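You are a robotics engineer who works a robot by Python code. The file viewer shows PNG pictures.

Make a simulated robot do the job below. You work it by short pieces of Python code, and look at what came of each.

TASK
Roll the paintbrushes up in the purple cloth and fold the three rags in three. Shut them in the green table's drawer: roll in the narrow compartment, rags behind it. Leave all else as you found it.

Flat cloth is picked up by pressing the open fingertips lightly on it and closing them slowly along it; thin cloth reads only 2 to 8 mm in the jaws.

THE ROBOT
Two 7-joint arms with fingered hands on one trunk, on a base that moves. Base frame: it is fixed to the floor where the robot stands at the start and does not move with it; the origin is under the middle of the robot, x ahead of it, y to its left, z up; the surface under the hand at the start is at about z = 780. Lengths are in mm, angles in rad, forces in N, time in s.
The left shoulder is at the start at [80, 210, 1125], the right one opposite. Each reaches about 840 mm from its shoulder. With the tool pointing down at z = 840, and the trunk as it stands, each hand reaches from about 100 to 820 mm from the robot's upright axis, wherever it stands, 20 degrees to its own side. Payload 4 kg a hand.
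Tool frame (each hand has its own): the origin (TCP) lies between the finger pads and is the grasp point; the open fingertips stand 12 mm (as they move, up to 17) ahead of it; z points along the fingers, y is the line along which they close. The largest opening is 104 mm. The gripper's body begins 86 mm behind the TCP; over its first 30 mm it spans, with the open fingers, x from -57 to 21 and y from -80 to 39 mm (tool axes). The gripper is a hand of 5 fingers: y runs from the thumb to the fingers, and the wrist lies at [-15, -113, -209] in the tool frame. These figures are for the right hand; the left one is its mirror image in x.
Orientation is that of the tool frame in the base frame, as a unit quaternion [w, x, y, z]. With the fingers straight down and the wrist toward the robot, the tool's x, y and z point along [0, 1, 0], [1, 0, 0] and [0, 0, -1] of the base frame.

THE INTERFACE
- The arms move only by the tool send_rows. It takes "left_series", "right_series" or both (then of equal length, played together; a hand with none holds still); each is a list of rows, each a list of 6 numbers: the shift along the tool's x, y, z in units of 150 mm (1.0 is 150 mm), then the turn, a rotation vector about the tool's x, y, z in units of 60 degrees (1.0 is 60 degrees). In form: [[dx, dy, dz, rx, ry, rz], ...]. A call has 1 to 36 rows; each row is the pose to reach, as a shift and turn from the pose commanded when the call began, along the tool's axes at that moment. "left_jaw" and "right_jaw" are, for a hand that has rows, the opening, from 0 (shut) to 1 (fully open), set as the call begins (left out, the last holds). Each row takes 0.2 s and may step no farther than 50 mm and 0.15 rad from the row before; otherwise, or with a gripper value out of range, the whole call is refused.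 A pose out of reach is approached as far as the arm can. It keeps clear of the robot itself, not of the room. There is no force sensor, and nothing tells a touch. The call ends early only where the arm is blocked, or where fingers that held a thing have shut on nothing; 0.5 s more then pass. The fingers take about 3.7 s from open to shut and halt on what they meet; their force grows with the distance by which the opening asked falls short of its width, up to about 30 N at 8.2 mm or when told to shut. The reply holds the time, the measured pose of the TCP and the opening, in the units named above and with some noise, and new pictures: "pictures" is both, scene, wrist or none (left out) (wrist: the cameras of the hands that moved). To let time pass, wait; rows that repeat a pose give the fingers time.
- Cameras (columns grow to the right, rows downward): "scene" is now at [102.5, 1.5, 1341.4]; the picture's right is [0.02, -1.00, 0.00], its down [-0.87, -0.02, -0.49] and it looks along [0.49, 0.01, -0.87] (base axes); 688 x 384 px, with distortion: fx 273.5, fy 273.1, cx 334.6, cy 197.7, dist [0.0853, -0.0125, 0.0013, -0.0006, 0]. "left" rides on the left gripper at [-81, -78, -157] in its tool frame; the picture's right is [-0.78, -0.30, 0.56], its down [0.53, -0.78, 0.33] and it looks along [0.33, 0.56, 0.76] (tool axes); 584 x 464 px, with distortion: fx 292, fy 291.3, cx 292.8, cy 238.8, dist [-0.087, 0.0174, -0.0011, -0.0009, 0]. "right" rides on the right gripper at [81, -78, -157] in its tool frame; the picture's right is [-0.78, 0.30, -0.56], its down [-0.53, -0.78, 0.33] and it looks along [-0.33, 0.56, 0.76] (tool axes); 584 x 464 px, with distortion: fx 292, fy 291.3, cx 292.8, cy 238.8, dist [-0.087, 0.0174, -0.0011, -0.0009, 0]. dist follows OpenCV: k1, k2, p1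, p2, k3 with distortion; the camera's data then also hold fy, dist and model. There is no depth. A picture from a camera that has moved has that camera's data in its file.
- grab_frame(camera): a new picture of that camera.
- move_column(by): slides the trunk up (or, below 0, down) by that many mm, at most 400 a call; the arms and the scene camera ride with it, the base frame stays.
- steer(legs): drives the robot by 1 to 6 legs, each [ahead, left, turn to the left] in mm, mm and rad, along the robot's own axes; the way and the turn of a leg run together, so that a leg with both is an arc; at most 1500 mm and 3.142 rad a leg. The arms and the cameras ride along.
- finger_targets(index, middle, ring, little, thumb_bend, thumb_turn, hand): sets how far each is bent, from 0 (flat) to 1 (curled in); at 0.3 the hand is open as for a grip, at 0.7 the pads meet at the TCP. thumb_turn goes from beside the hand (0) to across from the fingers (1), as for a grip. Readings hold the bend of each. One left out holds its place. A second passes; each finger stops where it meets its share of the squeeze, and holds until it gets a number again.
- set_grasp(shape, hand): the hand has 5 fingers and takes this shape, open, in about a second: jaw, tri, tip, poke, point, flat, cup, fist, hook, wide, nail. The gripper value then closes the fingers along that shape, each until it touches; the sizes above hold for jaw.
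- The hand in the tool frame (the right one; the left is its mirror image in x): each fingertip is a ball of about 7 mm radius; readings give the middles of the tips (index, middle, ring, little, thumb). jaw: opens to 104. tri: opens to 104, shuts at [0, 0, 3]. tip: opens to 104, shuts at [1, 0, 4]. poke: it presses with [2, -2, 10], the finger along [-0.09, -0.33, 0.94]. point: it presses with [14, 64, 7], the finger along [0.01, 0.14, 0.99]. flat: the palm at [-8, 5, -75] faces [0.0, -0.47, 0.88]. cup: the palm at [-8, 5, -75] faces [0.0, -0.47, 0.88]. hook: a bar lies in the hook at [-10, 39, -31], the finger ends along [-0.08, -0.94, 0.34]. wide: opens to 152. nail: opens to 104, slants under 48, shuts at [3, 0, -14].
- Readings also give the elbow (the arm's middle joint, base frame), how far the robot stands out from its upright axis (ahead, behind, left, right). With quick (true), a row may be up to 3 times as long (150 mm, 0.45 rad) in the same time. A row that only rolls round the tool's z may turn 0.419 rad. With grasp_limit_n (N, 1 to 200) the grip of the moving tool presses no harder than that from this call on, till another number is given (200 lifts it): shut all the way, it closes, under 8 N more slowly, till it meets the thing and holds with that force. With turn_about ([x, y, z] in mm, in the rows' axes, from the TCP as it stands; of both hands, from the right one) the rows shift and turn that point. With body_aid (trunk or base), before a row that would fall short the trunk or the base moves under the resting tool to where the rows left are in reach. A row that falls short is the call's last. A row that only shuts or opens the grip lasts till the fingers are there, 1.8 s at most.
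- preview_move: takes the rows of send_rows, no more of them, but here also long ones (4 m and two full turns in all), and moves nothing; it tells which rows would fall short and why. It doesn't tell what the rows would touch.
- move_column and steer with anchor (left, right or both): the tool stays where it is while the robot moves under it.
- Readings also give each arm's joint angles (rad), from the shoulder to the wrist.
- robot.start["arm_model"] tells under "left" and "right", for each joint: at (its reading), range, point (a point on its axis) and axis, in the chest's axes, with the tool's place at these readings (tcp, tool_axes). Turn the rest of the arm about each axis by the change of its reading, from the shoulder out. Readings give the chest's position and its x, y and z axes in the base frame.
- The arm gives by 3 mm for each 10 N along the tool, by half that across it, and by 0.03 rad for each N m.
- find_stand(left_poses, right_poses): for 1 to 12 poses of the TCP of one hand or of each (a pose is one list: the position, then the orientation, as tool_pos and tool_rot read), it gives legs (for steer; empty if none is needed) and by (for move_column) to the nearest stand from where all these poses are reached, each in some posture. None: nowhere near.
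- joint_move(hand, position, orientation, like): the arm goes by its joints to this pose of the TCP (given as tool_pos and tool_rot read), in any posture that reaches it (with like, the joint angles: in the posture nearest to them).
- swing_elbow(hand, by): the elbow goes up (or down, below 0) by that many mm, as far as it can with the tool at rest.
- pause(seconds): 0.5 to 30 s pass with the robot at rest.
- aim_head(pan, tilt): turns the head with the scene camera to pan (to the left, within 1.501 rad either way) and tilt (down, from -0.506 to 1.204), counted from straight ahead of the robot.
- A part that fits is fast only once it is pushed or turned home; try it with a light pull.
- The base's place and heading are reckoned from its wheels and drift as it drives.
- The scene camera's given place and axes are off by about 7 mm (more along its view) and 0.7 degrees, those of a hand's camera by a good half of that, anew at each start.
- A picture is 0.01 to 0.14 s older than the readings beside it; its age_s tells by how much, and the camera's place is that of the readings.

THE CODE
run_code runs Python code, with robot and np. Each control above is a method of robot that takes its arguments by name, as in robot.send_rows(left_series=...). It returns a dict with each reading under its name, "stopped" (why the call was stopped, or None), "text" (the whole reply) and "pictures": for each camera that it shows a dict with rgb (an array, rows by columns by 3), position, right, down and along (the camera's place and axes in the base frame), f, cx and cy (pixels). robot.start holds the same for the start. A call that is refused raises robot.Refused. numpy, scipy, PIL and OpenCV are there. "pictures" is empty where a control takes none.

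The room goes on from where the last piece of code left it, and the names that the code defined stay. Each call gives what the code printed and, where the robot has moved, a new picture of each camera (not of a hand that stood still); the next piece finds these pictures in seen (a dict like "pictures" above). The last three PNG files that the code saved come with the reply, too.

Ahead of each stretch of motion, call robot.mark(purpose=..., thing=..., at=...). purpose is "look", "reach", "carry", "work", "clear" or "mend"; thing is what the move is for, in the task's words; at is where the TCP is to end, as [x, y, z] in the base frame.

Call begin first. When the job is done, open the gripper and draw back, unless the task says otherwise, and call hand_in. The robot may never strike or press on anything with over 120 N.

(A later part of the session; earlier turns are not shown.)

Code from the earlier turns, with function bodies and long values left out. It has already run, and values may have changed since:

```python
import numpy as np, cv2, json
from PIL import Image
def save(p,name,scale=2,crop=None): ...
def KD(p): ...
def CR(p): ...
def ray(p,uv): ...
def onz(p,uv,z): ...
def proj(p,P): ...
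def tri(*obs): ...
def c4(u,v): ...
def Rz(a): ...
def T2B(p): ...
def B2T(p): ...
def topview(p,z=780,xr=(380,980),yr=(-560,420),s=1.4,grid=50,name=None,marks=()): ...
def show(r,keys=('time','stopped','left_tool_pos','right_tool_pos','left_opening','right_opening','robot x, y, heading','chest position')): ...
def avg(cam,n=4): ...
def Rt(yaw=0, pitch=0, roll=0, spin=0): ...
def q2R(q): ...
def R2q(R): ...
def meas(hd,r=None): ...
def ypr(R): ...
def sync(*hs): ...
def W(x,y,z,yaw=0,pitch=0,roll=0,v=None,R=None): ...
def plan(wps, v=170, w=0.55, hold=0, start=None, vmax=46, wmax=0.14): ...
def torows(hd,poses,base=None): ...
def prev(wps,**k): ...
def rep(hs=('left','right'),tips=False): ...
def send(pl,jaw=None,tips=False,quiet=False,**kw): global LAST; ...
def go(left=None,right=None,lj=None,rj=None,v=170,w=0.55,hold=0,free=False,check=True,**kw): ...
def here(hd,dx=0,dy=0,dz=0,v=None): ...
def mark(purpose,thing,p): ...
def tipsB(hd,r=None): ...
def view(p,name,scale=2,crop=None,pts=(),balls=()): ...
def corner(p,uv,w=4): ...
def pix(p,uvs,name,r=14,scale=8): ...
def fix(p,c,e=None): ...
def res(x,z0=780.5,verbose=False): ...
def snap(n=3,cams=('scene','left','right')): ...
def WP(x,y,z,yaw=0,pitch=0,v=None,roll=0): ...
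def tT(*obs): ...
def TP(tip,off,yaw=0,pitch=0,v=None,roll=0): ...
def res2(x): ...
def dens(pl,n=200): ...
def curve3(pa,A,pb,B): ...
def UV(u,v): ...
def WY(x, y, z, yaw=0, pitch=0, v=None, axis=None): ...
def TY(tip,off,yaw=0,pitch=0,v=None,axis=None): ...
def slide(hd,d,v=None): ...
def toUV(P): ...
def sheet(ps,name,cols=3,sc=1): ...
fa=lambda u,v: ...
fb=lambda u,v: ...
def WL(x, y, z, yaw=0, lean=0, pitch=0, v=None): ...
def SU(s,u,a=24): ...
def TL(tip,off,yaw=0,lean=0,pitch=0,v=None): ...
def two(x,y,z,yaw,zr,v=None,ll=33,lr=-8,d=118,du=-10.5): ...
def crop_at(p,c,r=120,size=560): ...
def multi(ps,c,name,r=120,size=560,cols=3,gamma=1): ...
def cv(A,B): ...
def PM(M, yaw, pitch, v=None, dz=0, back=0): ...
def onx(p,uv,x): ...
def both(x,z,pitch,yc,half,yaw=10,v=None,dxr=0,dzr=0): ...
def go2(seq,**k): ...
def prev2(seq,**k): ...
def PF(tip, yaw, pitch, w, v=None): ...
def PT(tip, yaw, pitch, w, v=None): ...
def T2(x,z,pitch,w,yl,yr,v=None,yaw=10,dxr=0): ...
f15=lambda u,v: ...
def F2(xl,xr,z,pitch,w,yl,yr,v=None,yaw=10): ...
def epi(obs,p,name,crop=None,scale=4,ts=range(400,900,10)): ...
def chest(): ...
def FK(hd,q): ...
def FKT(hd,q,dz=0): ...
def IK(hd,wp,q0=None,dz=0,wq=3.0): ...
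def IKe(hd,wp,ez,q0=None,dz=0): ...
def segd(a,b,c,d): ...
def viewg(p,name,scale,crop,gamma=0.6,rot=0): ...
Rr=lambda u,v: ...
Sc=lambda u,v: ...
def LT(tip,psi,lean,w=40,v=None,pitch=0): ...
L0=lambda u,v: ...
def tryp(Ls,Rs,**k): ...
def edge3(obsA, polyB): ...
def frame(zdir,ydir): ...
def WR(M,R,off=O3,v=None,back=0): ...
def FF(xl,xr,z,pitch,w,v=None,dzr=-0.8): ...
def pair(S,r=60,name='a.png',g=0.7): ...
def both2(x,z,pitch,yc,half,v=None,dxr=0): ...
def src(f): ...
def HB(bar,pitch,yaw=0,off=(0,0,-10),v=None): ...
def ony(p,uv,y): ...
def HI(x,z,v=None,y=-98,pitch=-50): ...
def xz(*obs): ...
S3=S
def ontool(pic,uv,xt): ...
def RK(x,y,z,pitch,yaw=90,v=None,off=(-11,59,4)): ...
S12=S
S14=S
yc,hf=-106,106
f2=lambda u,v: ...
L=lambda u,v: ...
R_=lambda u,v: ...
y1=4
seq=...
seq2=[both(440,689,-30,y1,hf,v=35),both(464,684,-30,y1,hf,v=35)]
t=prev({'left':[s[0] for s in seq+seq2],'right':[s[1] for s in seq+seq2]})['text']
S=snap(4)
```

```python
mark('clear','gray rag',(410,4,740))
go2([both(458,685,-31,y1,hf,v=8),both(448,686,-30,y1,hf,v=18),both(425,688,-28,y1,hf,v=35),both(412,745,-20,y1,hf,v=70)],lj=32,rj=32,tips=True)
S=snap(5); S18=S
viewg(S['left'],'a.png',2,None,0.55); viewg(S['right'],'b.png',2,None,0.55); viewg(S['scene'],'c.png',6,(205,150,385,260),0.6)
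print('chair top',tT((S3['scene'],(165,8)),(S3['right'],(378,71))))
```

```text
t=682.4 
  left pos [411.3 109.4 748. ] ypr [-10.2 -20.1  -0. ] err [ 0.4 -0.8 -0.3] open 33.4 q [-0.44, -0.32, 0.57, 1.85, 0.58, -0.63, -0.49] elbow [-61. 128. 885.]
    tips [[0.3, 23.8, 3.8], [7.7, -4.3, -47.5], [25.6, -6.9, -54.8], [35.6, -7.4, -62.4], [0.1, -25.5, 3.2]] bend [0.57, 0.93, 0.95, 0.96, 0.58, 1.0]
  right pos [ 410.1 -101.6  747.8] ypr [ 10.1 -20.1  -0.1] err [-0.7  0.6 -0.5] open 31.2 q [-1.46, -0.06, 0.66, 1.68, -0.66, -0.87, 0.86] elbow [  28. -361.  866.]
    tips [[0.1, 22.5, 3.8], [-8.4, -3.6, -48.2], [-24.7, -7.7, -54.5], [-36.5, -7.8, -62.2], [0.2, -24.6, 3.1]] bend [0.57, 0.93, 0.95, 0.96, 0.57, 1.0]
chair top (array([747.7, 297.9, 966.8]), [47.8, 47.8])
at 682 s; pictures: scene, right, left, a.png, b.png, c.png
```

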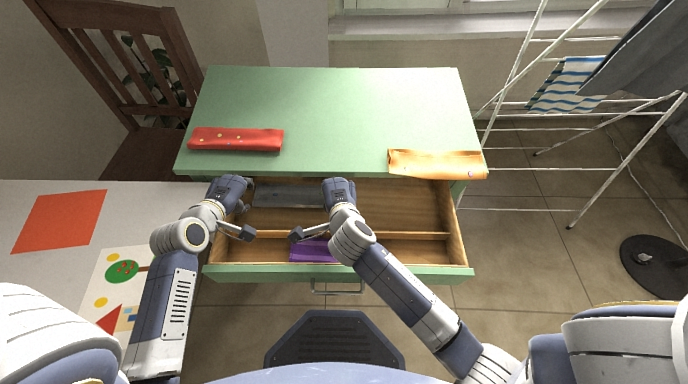

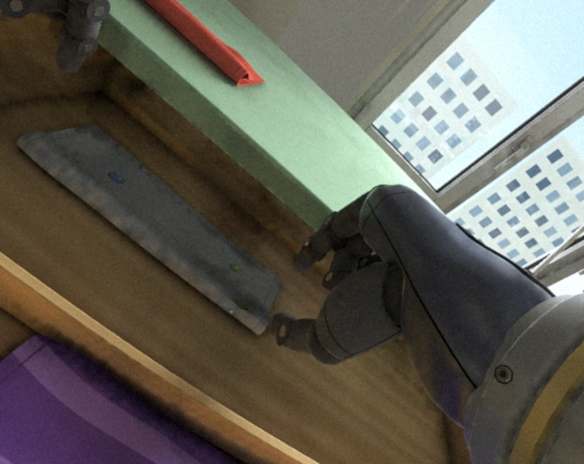

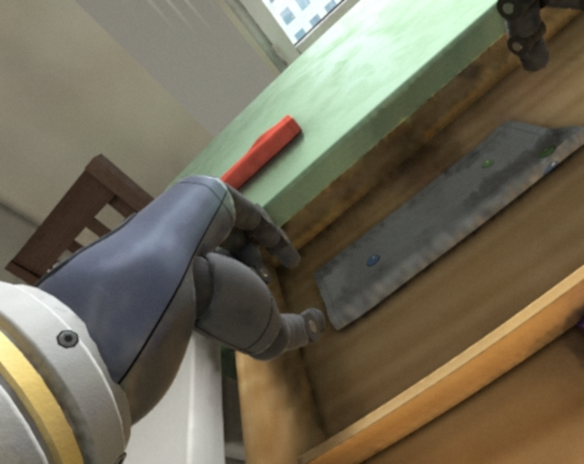

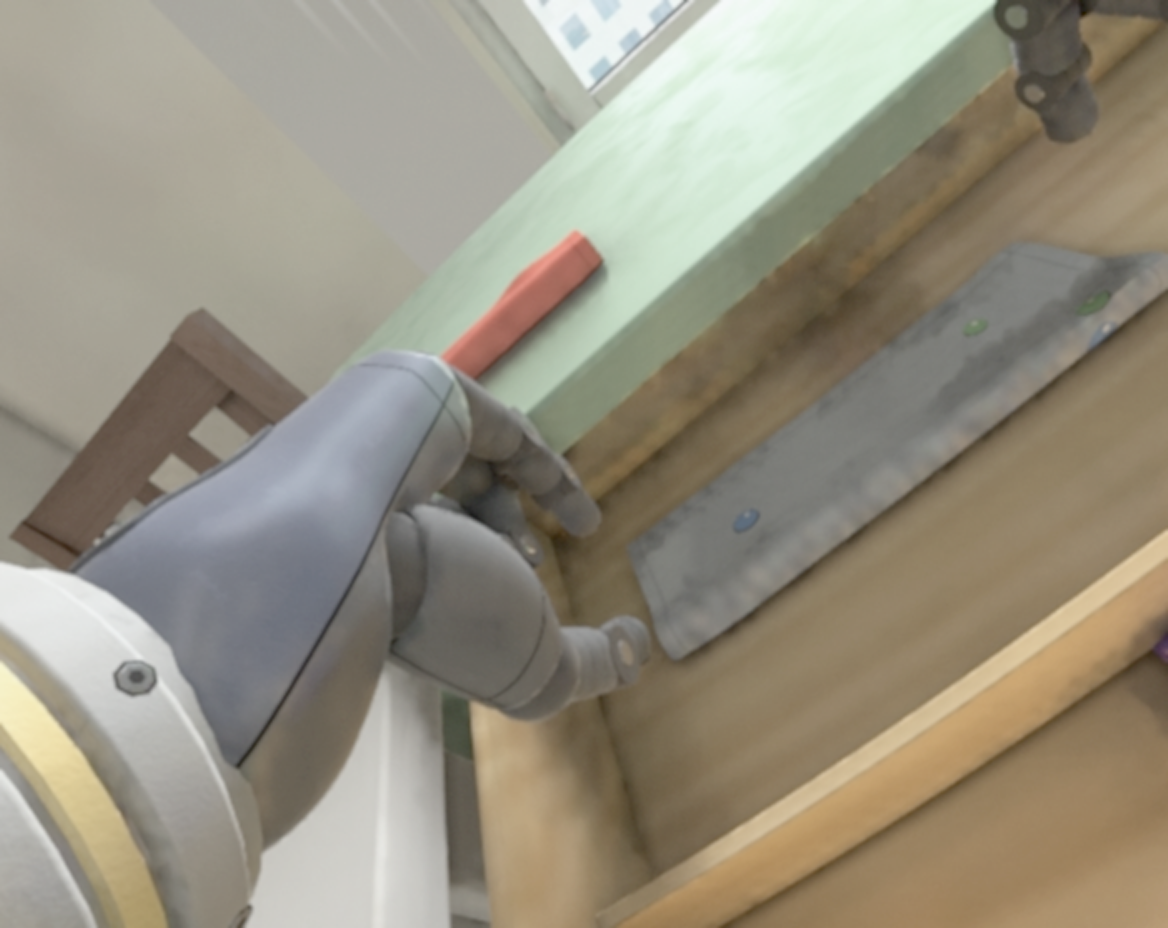

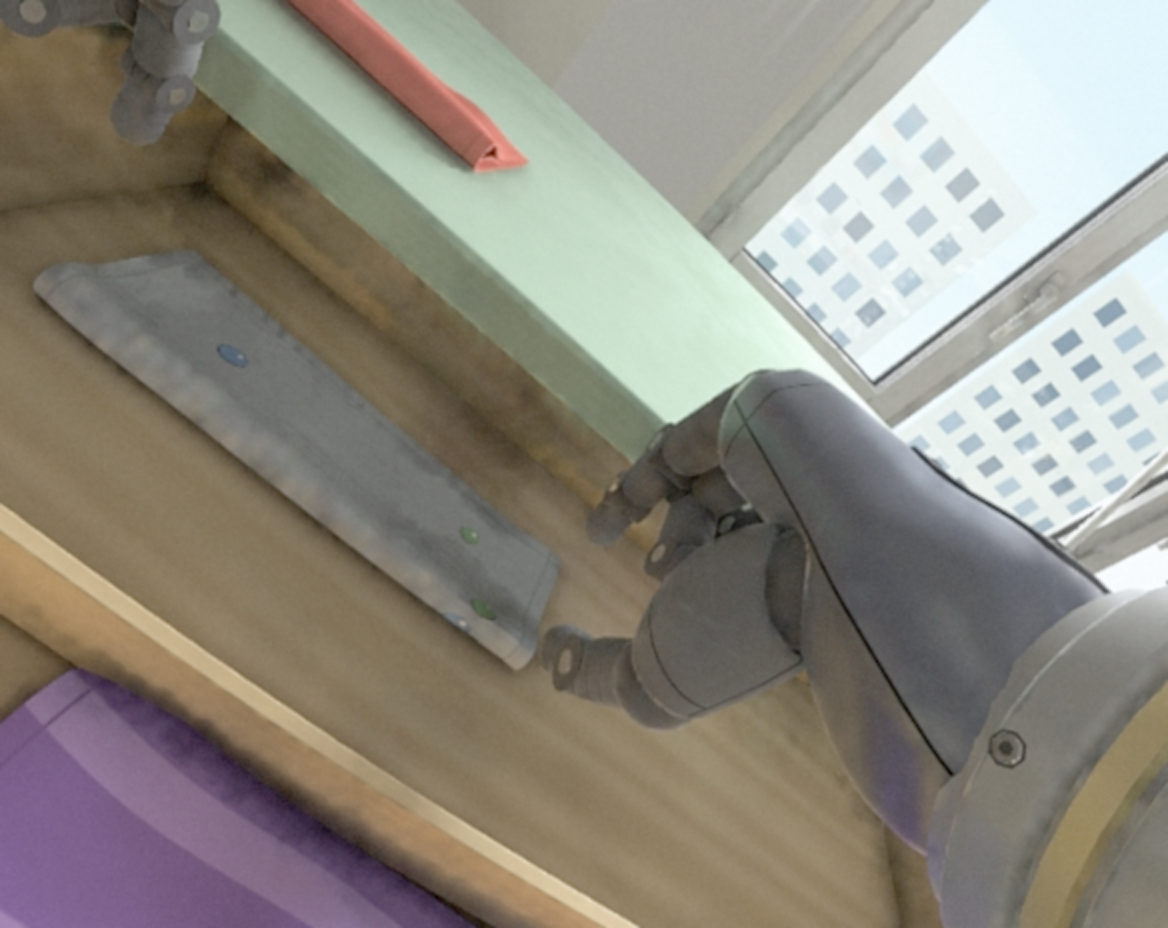

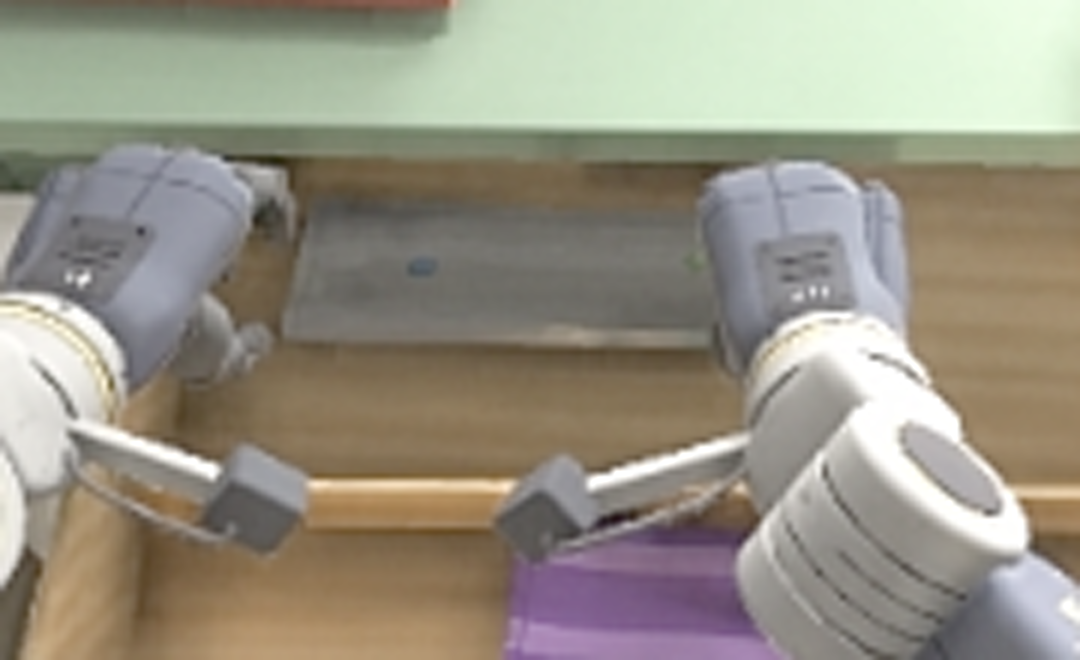

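```python
print('gray corners',tT(L(675,658),R_(36,287)),tT(L(628,548),R_(190,251)),tT(L(1018,243),R_(556,562)), B2T(onz(*R_(517,668),668)))
print('chair top right',tT((S['scene'],(165,8)),L(200,310)),tT((S3['right'],(378,71)),L(200,310)))
topview(S['right'],z=670,xr=(330,580),yr=(-160,190),s=3,grid=20,name='a.png')
topview(S['scene'],z=785,xr=(460,680),yr=(0,330),s=3,grid=20,name='b.png')
def PFL(tip,yaw,lean,pitch,w,v=None): return TL(tip,(0,w/2+7.5,4.0),yaw,lean,pitch,v)
def FR(xl,yl_,xr,yr_,z,lean,v=None,pitch=5,dzr=0): return PF((xl,yl_,z),-10,pitch,60,v),PFL((xr,yr_,z+dzr),10,lean,pitch,60,v)
for lean in (0,-10,-18):
    seq=[both(425,830,-12,20,hf,v=110),FR(520,210,520,0,845,lean*.7,130,0),FR(579,263,579,59,812,lean,110),FR(581,263,581,59,788,lean,25),FR(491,105,492,-99,788,0,50)]
    t=prev({'left':[s[0] for s in seq],'right':[s[1] for s in seq]})['text']; print(lean,t[:200].replace('\n',' '))
    print(np.round(IK('right',seq[3][1],q0=[-0.76,0.77,0.96,1.31,-0.42,-1.24,-0.38])[0],2))
```

```text
gray corners (array([428.6, 124.6, 668.6]), [0.9, 0.9]) (array([506.2, 123.1, 667.2]), [0.6, 0.6]) (array([ 494.2, -116.7,  671.6]), [0.7, 0.7]) [ 427.1 -120.7  668. ]
chair top right (array([947.5, 375.2, 914.2]), [11.0, 11.0]) (array([692.6, 250.5, 913.7]), [17.8, 17.8])
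0 every row is in reach left fingertips at the last pose, as now bent (base frame): [[426.0, 242.0, 788.0], [401.0, 247.0, 841.0], [397.0, 264.0, 850.0], [395.0, 275.0, 857.0], [377.0, 236.0, 793.0]] ri
[-0.9  1.1  0.7  0.6 -0.8 -1.   0.4]
-10 every row is in reach left fingertips at the last pose, as now bent (base frame): [[426.0, 242.0, 788.0], [401.0, 247.0, 841.0], [397.0, 264.0, 850.0], [395.0, 275.0, 857.0], [377.0, 236.0, 793.0]] ri
[-0.9  1.   0.8  0.7 -0.7 -1.   0.3]
-18 every row is in reach left fingertips at the last pose, as now bent (base frame): [[426.0, 242.0, 788.0], [401.0, 247.0, 841.0], [397.0, 264.0, 850.0], [395.0, 275.0, 857.0], [377.0, 236.0, 793.0]] ri
[-0.9  1.   0.9  0.8 -0.5 -0.9  0.2]
at 682 s; pictures: scene, a.png, b.png
```

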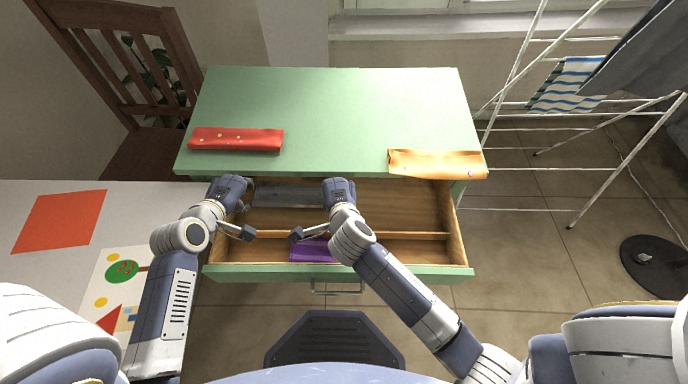

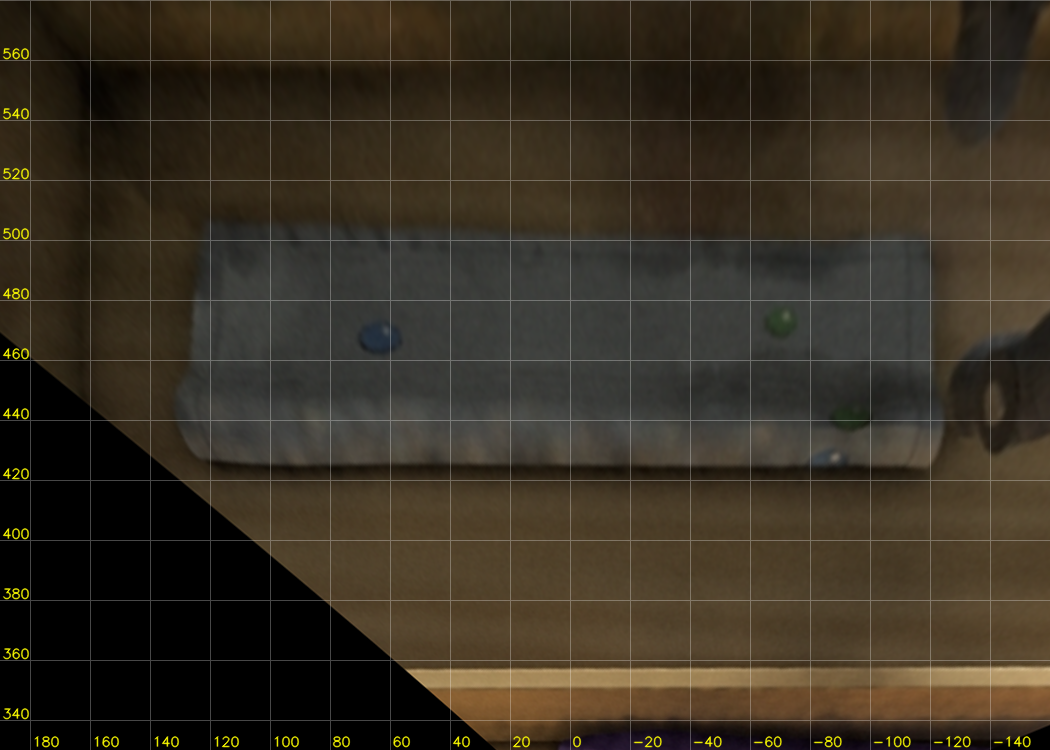

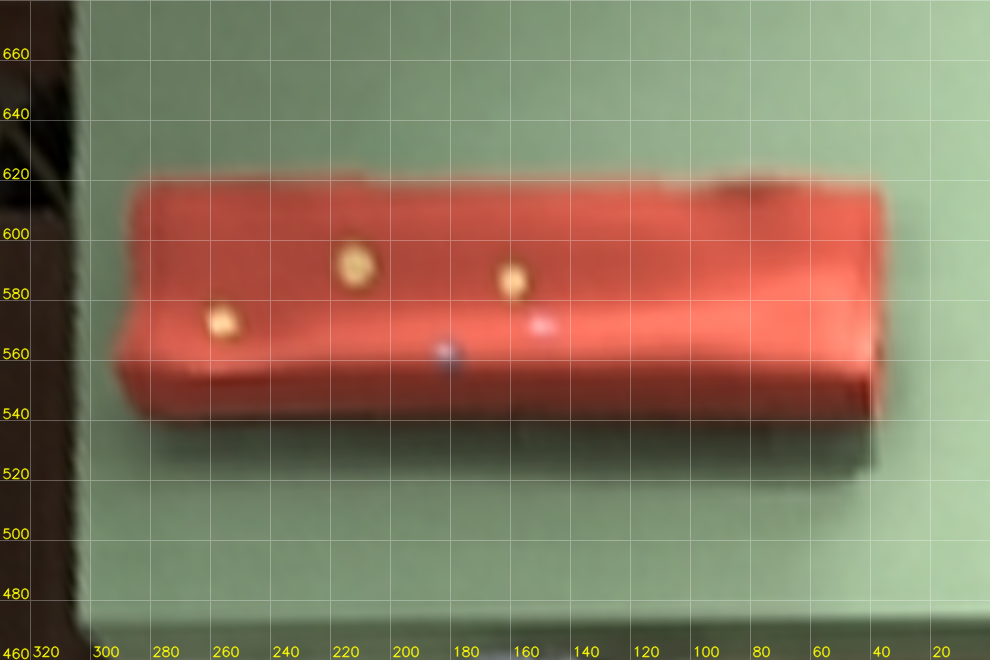

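```python
seq=[both(404,700,-14,y1,104,v=45),both(405,673,-12,y1,104,v=35),both(435,674,-20,y1,104,v=35),both(461,674.5,-26,y1,104,v=30)]
t=prev({'left':[s[0] for s in seq],'right':[s[1] for s in seq]})['text']; print(t[:200].replace('\n',' '))
assert t.startswith('every row')
mark('work','gray rag',(461,4,677))
go2(seq,lj=2,rj=2,tips=True)
S=snap(3); S19=S
viewg(S['right'],'b.png',2,None,0.55); viewg(S['scene'],'c.png',6,(205,150,385,260),0.6)
```

```text
every row is in reach left fingertips at the last pose, as now bent (base frame): [[431.0, 241.0, 684.0], [383.0, 243.0, 717.0], [375.0, 259.0, 723.0], [370.0, 269.0, 729.0], [387.0, 235.0, 663.0]] ri
t=686.4 
  left pos [459.7 108.  676.5] ypr [-10.  -25.9  -0. ] err [ 0.2 -0.2 -1.1] open 0.0 q [-0.58, -0.18, 0.7, 1.45, 1.01, -0.36, -1.0] elbow [-23. 118. 872.]
    tips [[-1.6, 4.5, 3.9], [8.7, -1.8, -58.7], [25.3, -5.0, -65.3], [36.6, -4.3, -71.6], [1.4, -2.8, 2.2]] bend [0.7, 1.0, 1.0, 1.0, 0.7, 1.0]
  right pos [458.6 -99.4 677.5] ypr [ 10.2 -25.8   0.1] err [-0.9  0.8 -0.1] open 0.0 q [-1.34, 0.06, 0.71, 1.31, -1.01, -0.5, 1.14] elbow [  31. -325.  864.]
    tips [[3.6, 1.4, 4.6], [-8.6, -1.8, -57.7], [-25.5, -4.0, -65.3], [-36.3, -6.3, -70.3], [-4.1, -3.9, 0.5]] bend [0.7, 1.0, 1.0, 1.0, 0.7, 1.0]
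at 691 s; pictures: scene, right, left, b.png, c.png
```

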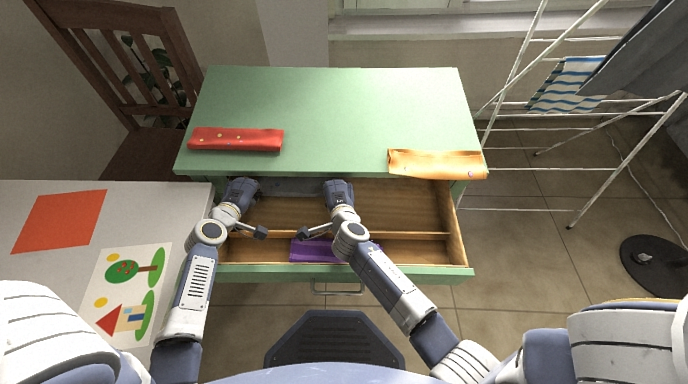

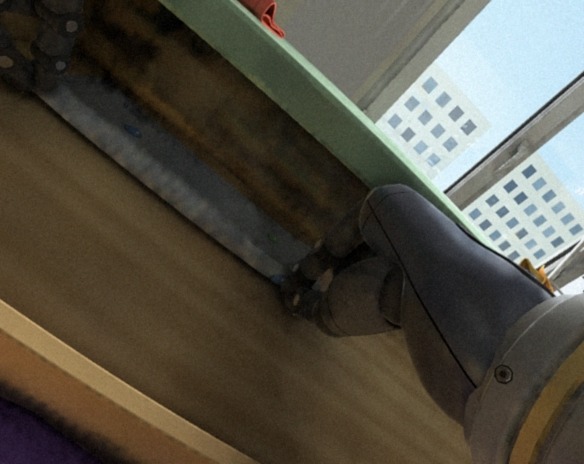

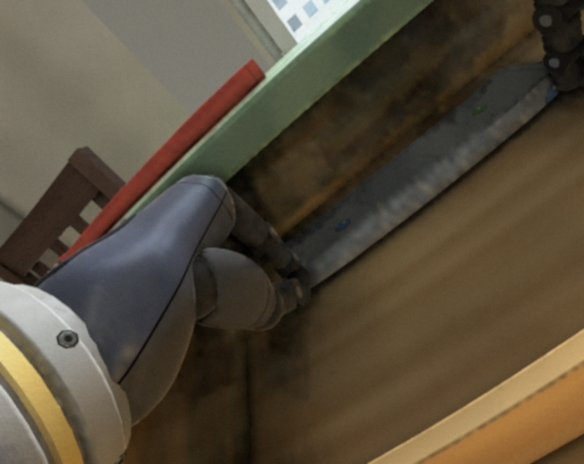

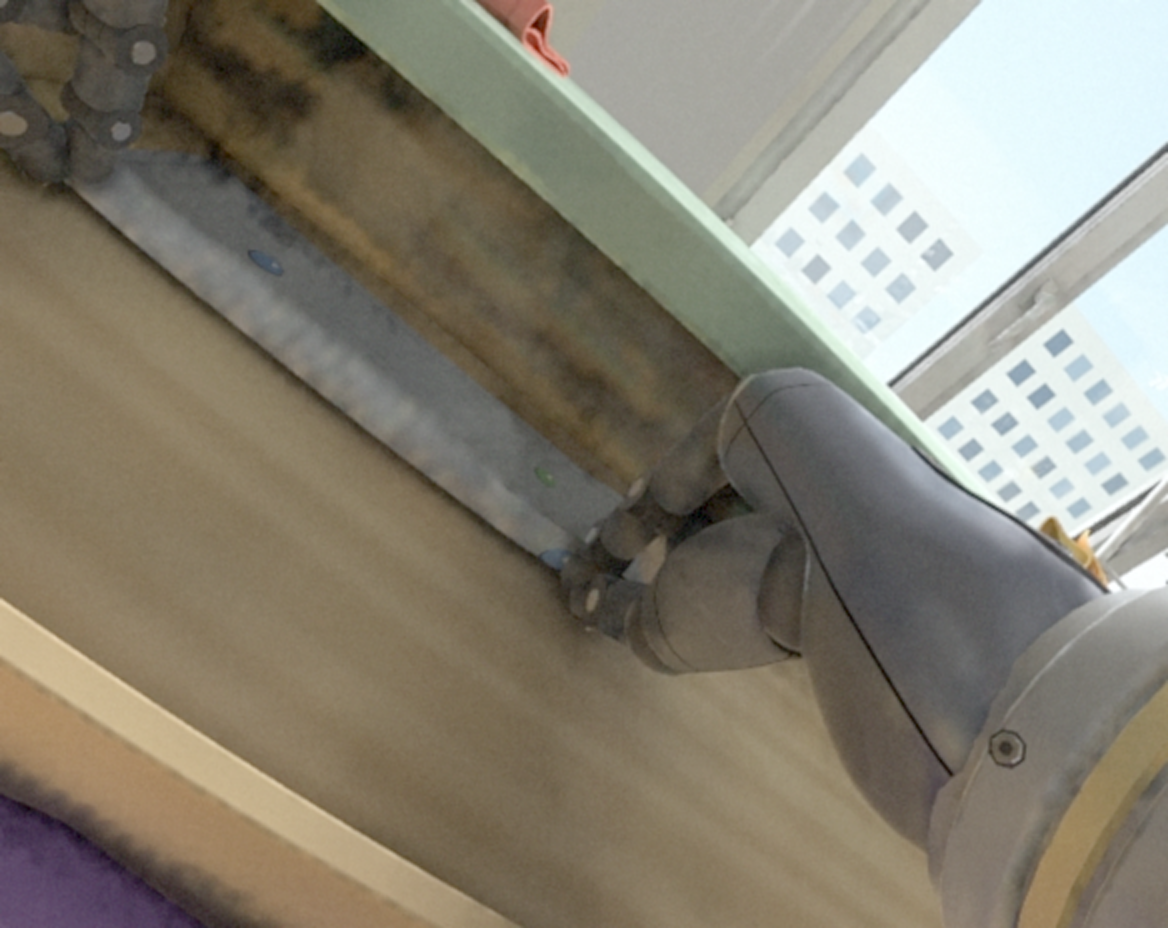

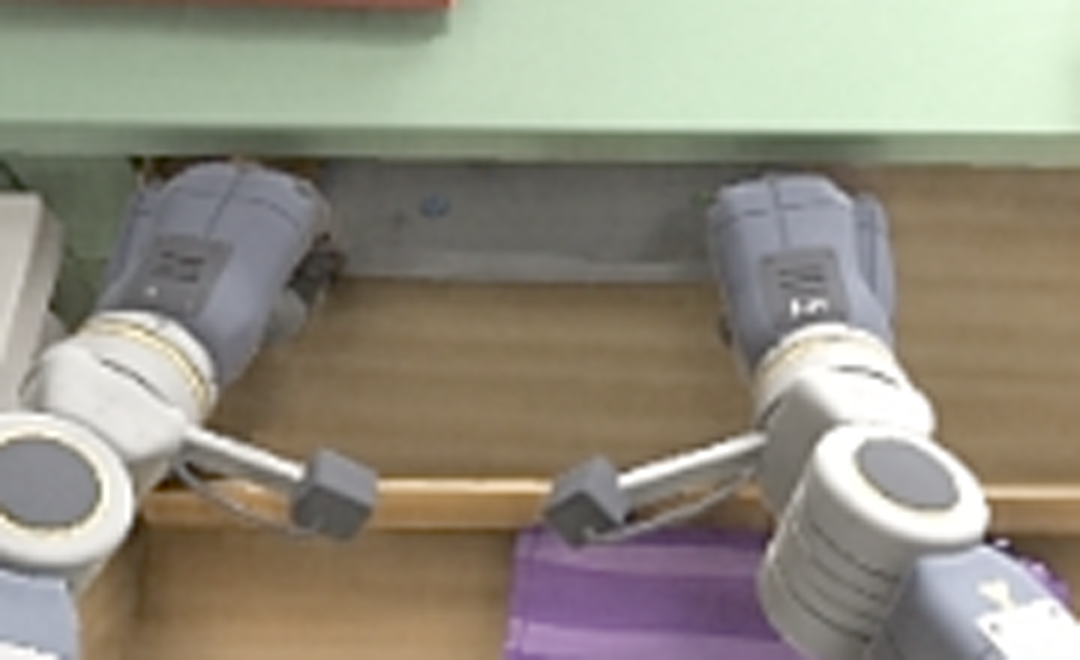

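```python
seq0=[both(437,678,-24,y1,104,v=55),both(416,745,-18,y1,104,v=110)]
seq=[both(422,825,-12,15,hf,v=130),FR(520,205,520,0,848,-6,140,0),FR(579,263,579,59,812,-10,110,dzr=-.6),FR(581,264,581,60,787.8,-10,25,dzr=-.6)]
seq2=[FR(491,106,491.5,-98,787.8,0,55,dzr=-.8)]
t=prev({'left':[s[0] for s in seq0+seq+seq2],'right':[s[1] for s in seq0+seq+seq2]})['text']; print(t[:100].replace('\n',' '))
assert t.startswith('every row')
mark('clear','gray rag',(416,4,745))
go2(seq0,lj=60,rj=60,quiet=True)
S=snap(2,('right',)); S20=S
topview(S['right'],z=670,xr=(330,580),yr=(-160,190),s=3,grid=20,name='b.png')
mark('reach','red rag',(545,162,796))
go2(seq,tips=True)
mark('work','red rag',(456,4,796))
go2(seq2)
S=snap(2); S21=S
topview(S['scene'],z=785,xr=(400,680),yr=(-220,230),s=2.5,name='a.png')
```

```text
every row is in reach left fingertips at the last pose, as now bent (base frame): [[407.0, 239.0, 79
t=698.6 
  left pos [544.4 270.5 795.5] ypr [-10.    4.7  -0. ] err [-0.2  0.   0.4] open 61.6 q [0.14, 0.75, 0.62, 1.15, 0.02, -1.41, -0.87] elbow [236. 106. 934.]
    tips [[0.3, 37.9, 3.0], [7.9, -4.1, -46.7], [24.9, -7.1, -54.8], [37.1, -8.5, -62.1], [-0.2, -39.0, 2.2]] bend [0.46, 0.93, 0.95, 0.96, 0.45, 1.0]
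  right pos [545.7  53.2 796.7] ypr [10.   4.5 10. ] err [1.  0.3 2.3] open 61.2 q [-0.91, 0.98, 0.72, 0.76, -0.58, -1.01, 0.33] elbow [ 181. -132.  985.]
    tips [[0.1, 36.1, 4.4], [-8.7, -3.5, -47.0], [-24.7, -6.9, -55.5], [-36.4, -8.5, -62.1], [-0.7, -37.2, 3.4]] bend [0.47, 0.93, 0.95, 0.96, 0.44, 1.0]
t=702.5 
  left pos [454.5 112.4 795.4] ypr [-9.9  4.3  0. ] err [-0.  -0.   0.3] open 59.3 q [-0.34, 0.3, 0.61, 1.75, 0.07, -1.48, -0.45] elbow [109.  55. 873.]
  right pos [ 455.7 -102.5  796.5] ypr [10.2  4.3  0.3] err [0.7 1.9 2.2] open 61.9 q [-1.11, 0.52, 0.8, 1.55, -0.43, -1.34, 0.08] elbow [  92. -200.  897.]
at 702 s; pictures: scene, right, left, b.png, a.png
```

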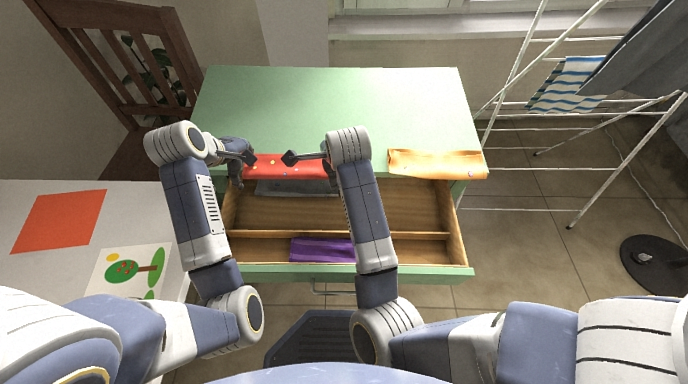

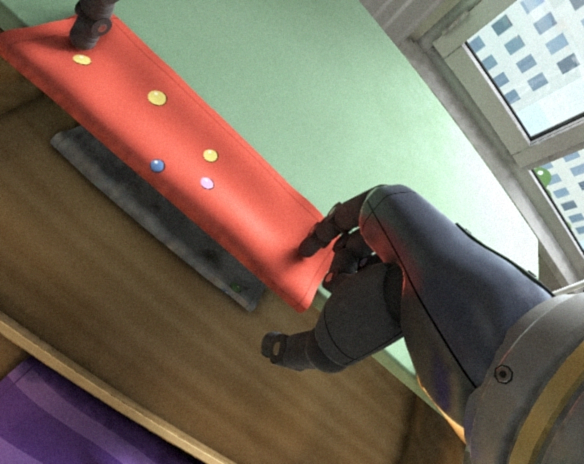

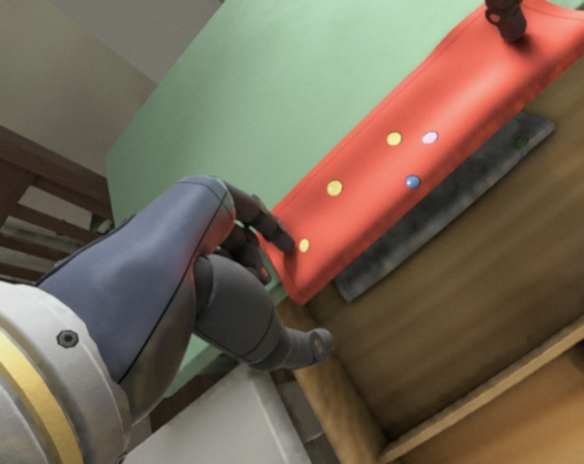

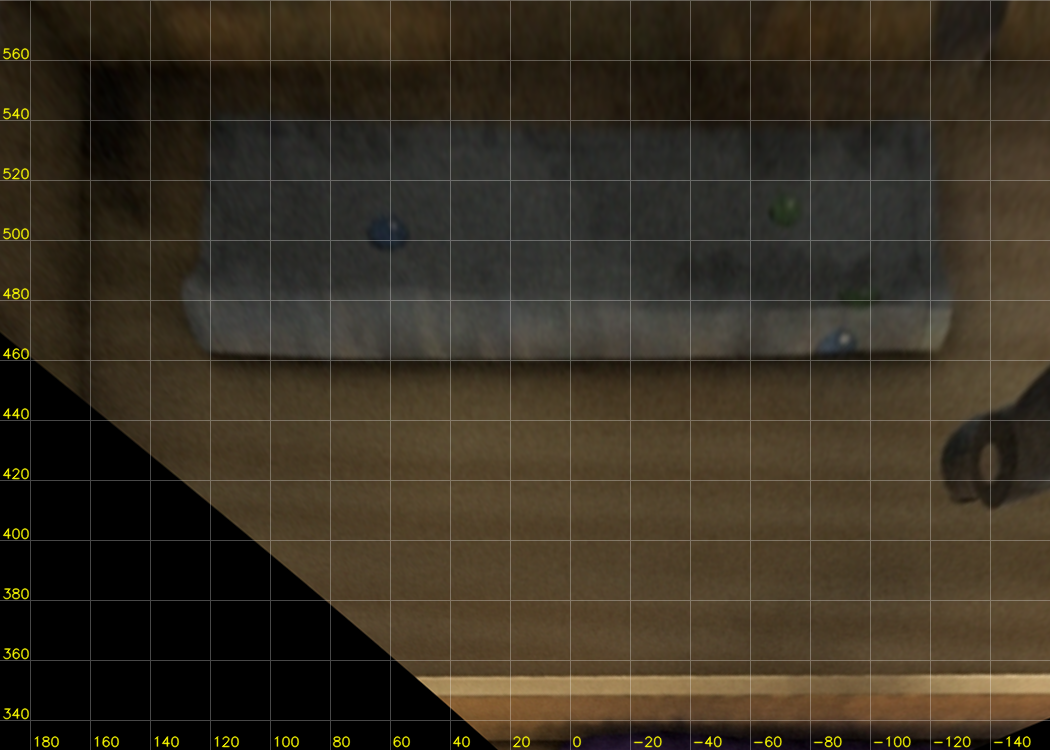

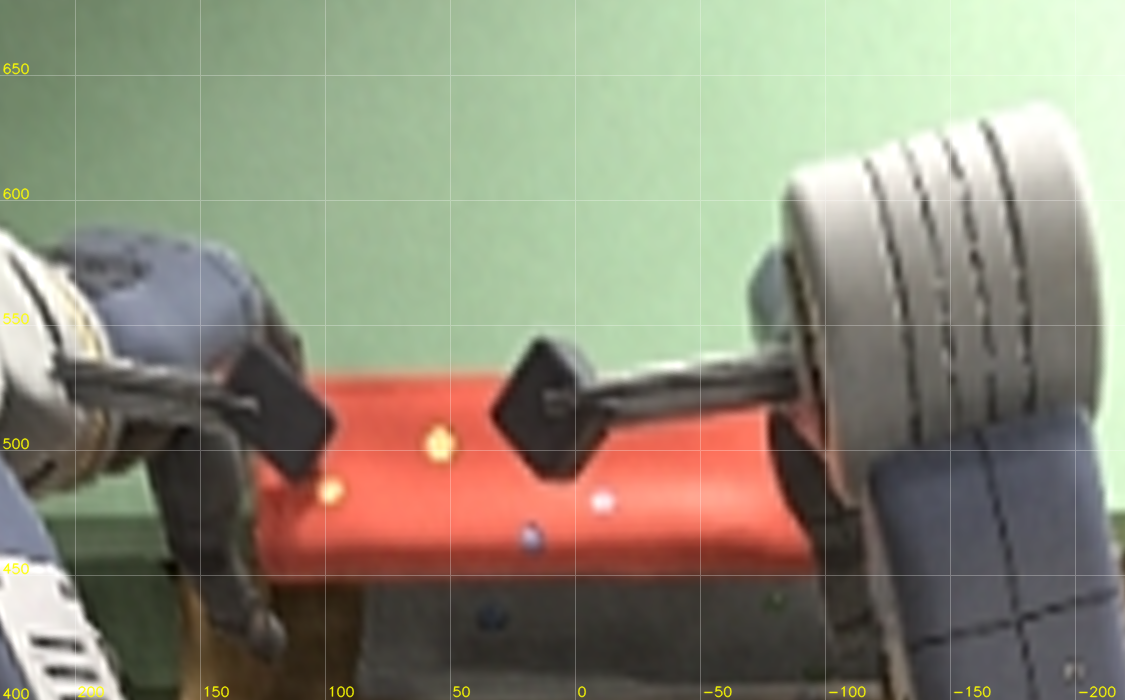

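```python
print('ends near',tT(L(602,608),R_(-2,80)) if False else B2T(onz(*L(602,606),783)).round(1),B2T(onz(*R_(608,622),783)).round(1))
a=topview(S['left'],z=788,xr=(430,550),yr=(60,160),s=5,grid=10); b=topview(S['right'],z=788,xr=(430,550),yr=(-150,-50),s=5,grid=10)
Image.fromarray(np.hstack([a,b])).save('a.png')
f=multi([S12['right'],S19['right'],S14['right']],(565,36,788),'b.png',r=40,size=600,gamma=0.8)
```

```text
ends near [450.2 123.  783. ] [ 454.8 -122.1  783. ]
at 702 s; pictures: a.png, b.png
```

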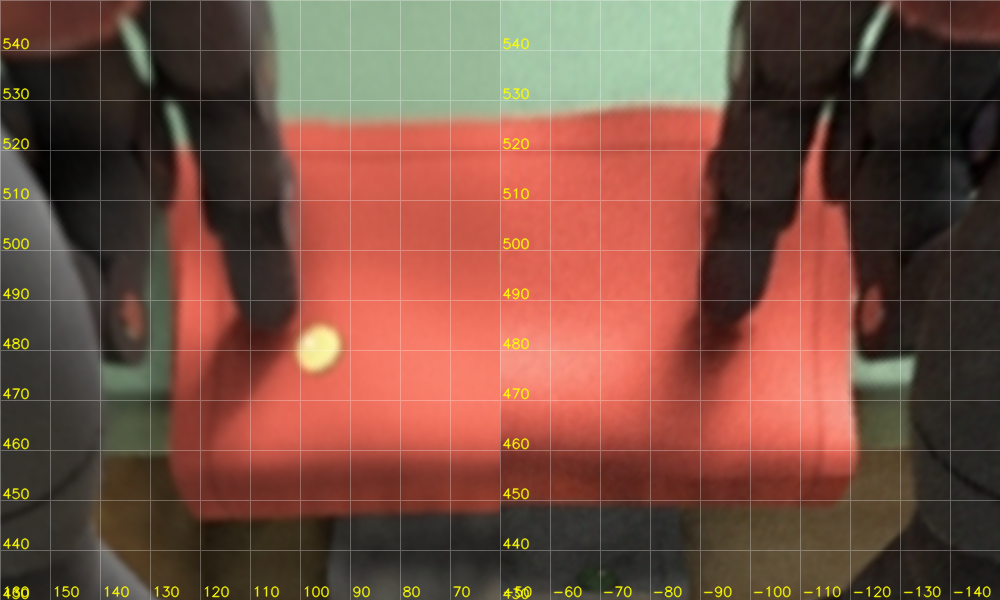

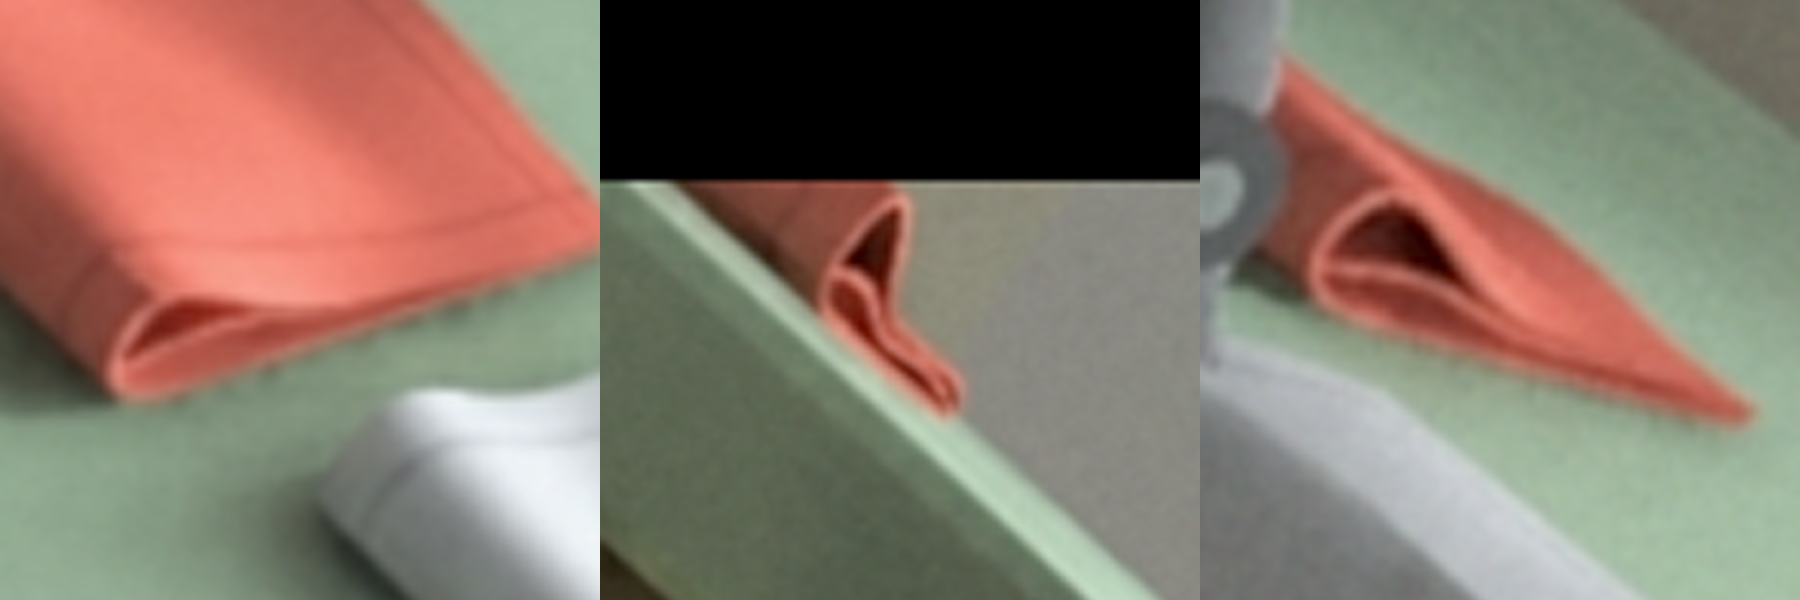

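```python
yl,yr=108,-104
seq=[T2(419,800,-4,60,yl+6,yr-7,v=60),T2(423,776,-24,60,yl+4,yr-5,v=60),T2(439,753,-43,60,yl,yr,v=60)]
seq2=[T2(460,757,-42,48,yl,yr,v=50,dxr=1),T2(465.5,777,-40,38,yl,yr,v=35,dxr=1)]
t=prev({'left':[s[0] for s in seq+seq2],'right':[s[1] for s in seq+seq2]})['text']; print(t[:100].replace('\n',' '))
assert t.startswith('every row')
mark('reach','red rag',(470,2,792))
go2(seq,quiet=True)
go2(seq2,lj=38,rj=38)
go2([T2(465.5,785,-40,3,yl,yr,v=15,dxr=1)],lj=0,rj=0,hold=6,grasp_limit_n=15,tips=True)
S=snap(2); S22=S
pair(S,45)
```

```text
every row is in reach left fingertips at the last pose, as now bent (base frame): [[463.0, 244.0, 81
t=706.1 
  left pos [483.4 104.4 795.5] ypr [ -9.8 -40.   -0.3] err [-0.2 -0.4 -0.8] open 35.3 q [-0.74, -0.26, 0.82, 1.7, 1.11, -0.3, -0.95] elbow [-34. 140. 878.]
  right pos [ 484.2 -100.1  796.1] ypr [  9.7 -40.3   0.2] err [-0.4  0.7 -0.2] open 36.1 q [-1.38, 0.02, 0.73, 1.55, -1.13, -0.52, 1.18] elbow [  29. -336.  864.]
t=708.9 
  left pos [470.2 106.1 793. ] ypr [ -9.8 -40.   -0.3] err [-0.2 -1.1 -0.1] open 0.0 q [-0.74, -0.32, 0.78, 1.72, 1.16, -0.26, -0.97] elbow [-46. 153. 884.]
    tips [[-2.9, -2.9, 3.1], [7.9, -4.2, -56.7], [25.2, -5.8, -64.4], [36.6, -6.8, -70.1], [-0.5, -18.1, 2.9]] bend [0.72, 1.0, 1.0, 1.0, 0.62, 1.0]
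  right pos [ 471.1 -103.   793.3] ypr [  9.9 -40.3   0.2] err [-0.3  0.1  0.2] open 3.4 q [-1.4, -0.03, 0.7, 1.58, -1.16, -0.57, 1.25] elbow [  27. -352.  865.]
    tips [[1.6, -0.1, 3.5], [-7.8, -2.6, -58.4], [-25.2, -7.1, -64.9], [-36.3, -6.1, -70.5], [-0.3, -14.7, 2.1]] bend [0.71, 1.0, 1.0, 1.0, 0.63, 1.0]
at 709 s; pictures: scene, right, left, a.png
```

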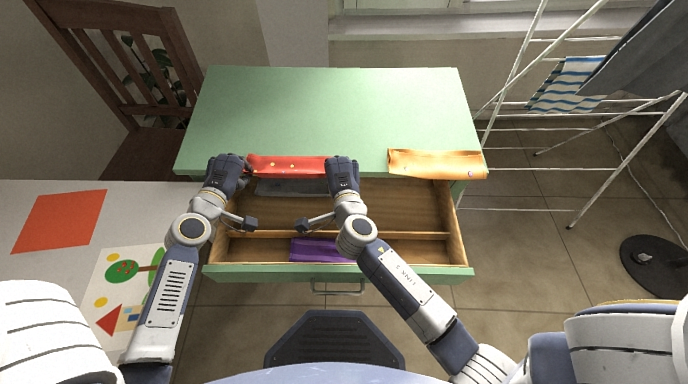

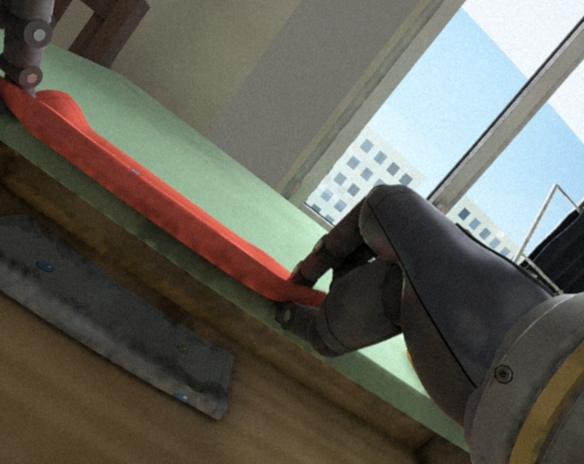

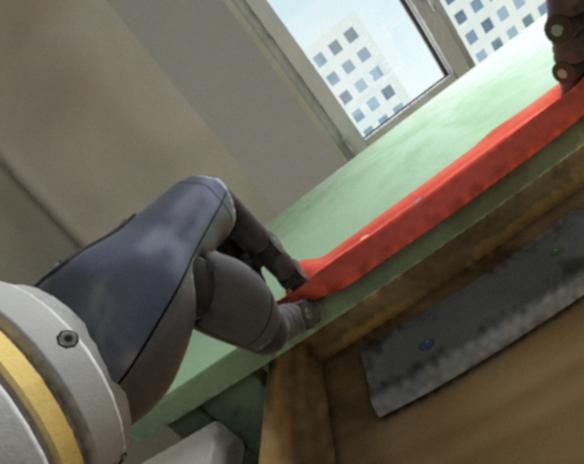

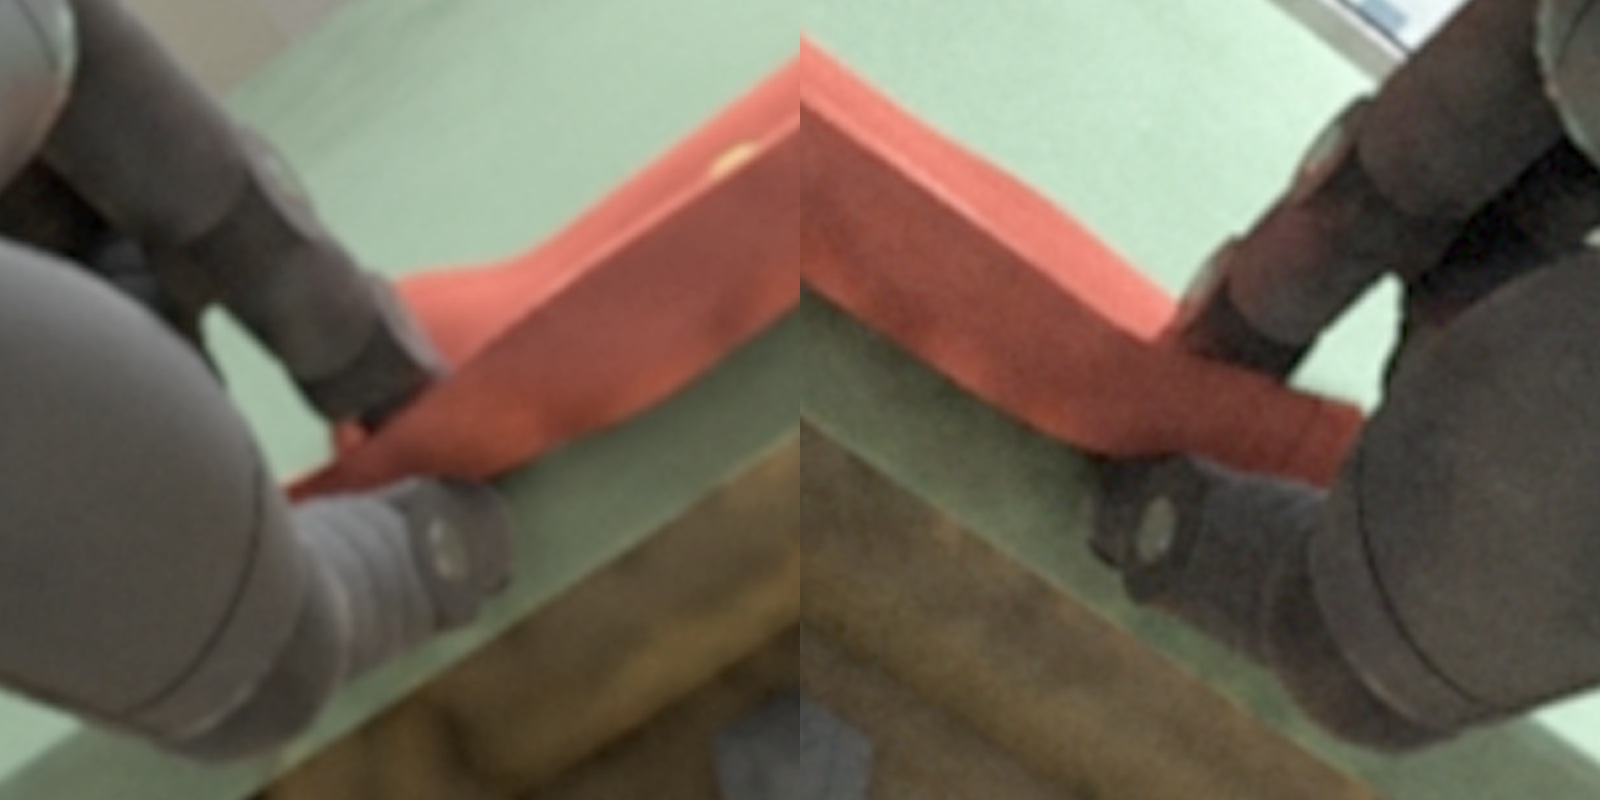

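```python
yc,hf=1,105
seq=[both(474,806,-38,yc,hf,v=25,dxr=1),both(480,838,-28,yc,hf,v=50),both(474,872,-16,yc,hf,v=60),both(440,868,-16,yc,hf,v=80),both(433,800,-20,yc,hf,v=100),both(433,750,-20,yc,hf,v=70)]
seq2=[both(431,730,-20,yc,hf,v=40),both(412,704,-17,yc,hf,v=40),both(392,688,-12,yc,hf,v=30)]
t=prev({'left':[s[0] for s in seq+seq2],'right':[s[1] for s in seq+seq2]})['text']; print(t[:100].replace('\n',' '))
assert t.startswith('every row')
mark('carry','red rag',(392,1,691))
go2(seq,tips=True)
S=snap(2); S23=S
viewg(S['left'],'a.png',2,None,0.7); viewg(S['right'],'b.png',2,None,0.7)
```

```text
every row is in reach left fingertips at the last pose, as now bent (base frame): [[341.0, 213.0, 68
t=713.2 
  left pos [431.5 105.6 752.5] ypr [-10.2 -19.8   0. ] err [-0.3 -0.6 -0.8] open 0.0 q [-0.59, -0.26, 0.69, 1.82, 0.51, -0.67, -0.42] elbow [-41. 131. 878.]
    tips [[-2.9, -2.9, 3.1], [7.9, -1.8, -59.1], [24.9, -3.9, -65.7], [37.3, -4.9, -70.7], [-0.5, -18.1, 2.9]] bend [0.72, 1.0, 1.0, 1.0, 0.62, 1.0]
  right pos [ 431.3 -103.8  753.1] ypr [  9.9 -19.9  -0.1] err [-0.5  0.4 -0.2] open 3.4 q [-1.44, 0.01, 0.74, 1.65, -0.61, -0.83, 0.73] elbow [  28. -338.  864.]
    tips [[1.6, -0.1, 3.5], [-8.8, -2.4, -57.8], [-25.4, -4.1, -65.0], [-36.3, -6.1, -70.5], [-0.3, -14.7, 2.1]] bend [0.71, 1.0, 1.0, 1.0, 0.63, 1.0]
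at 713 s; pictures: scene, right, left, a.png, b.png
```

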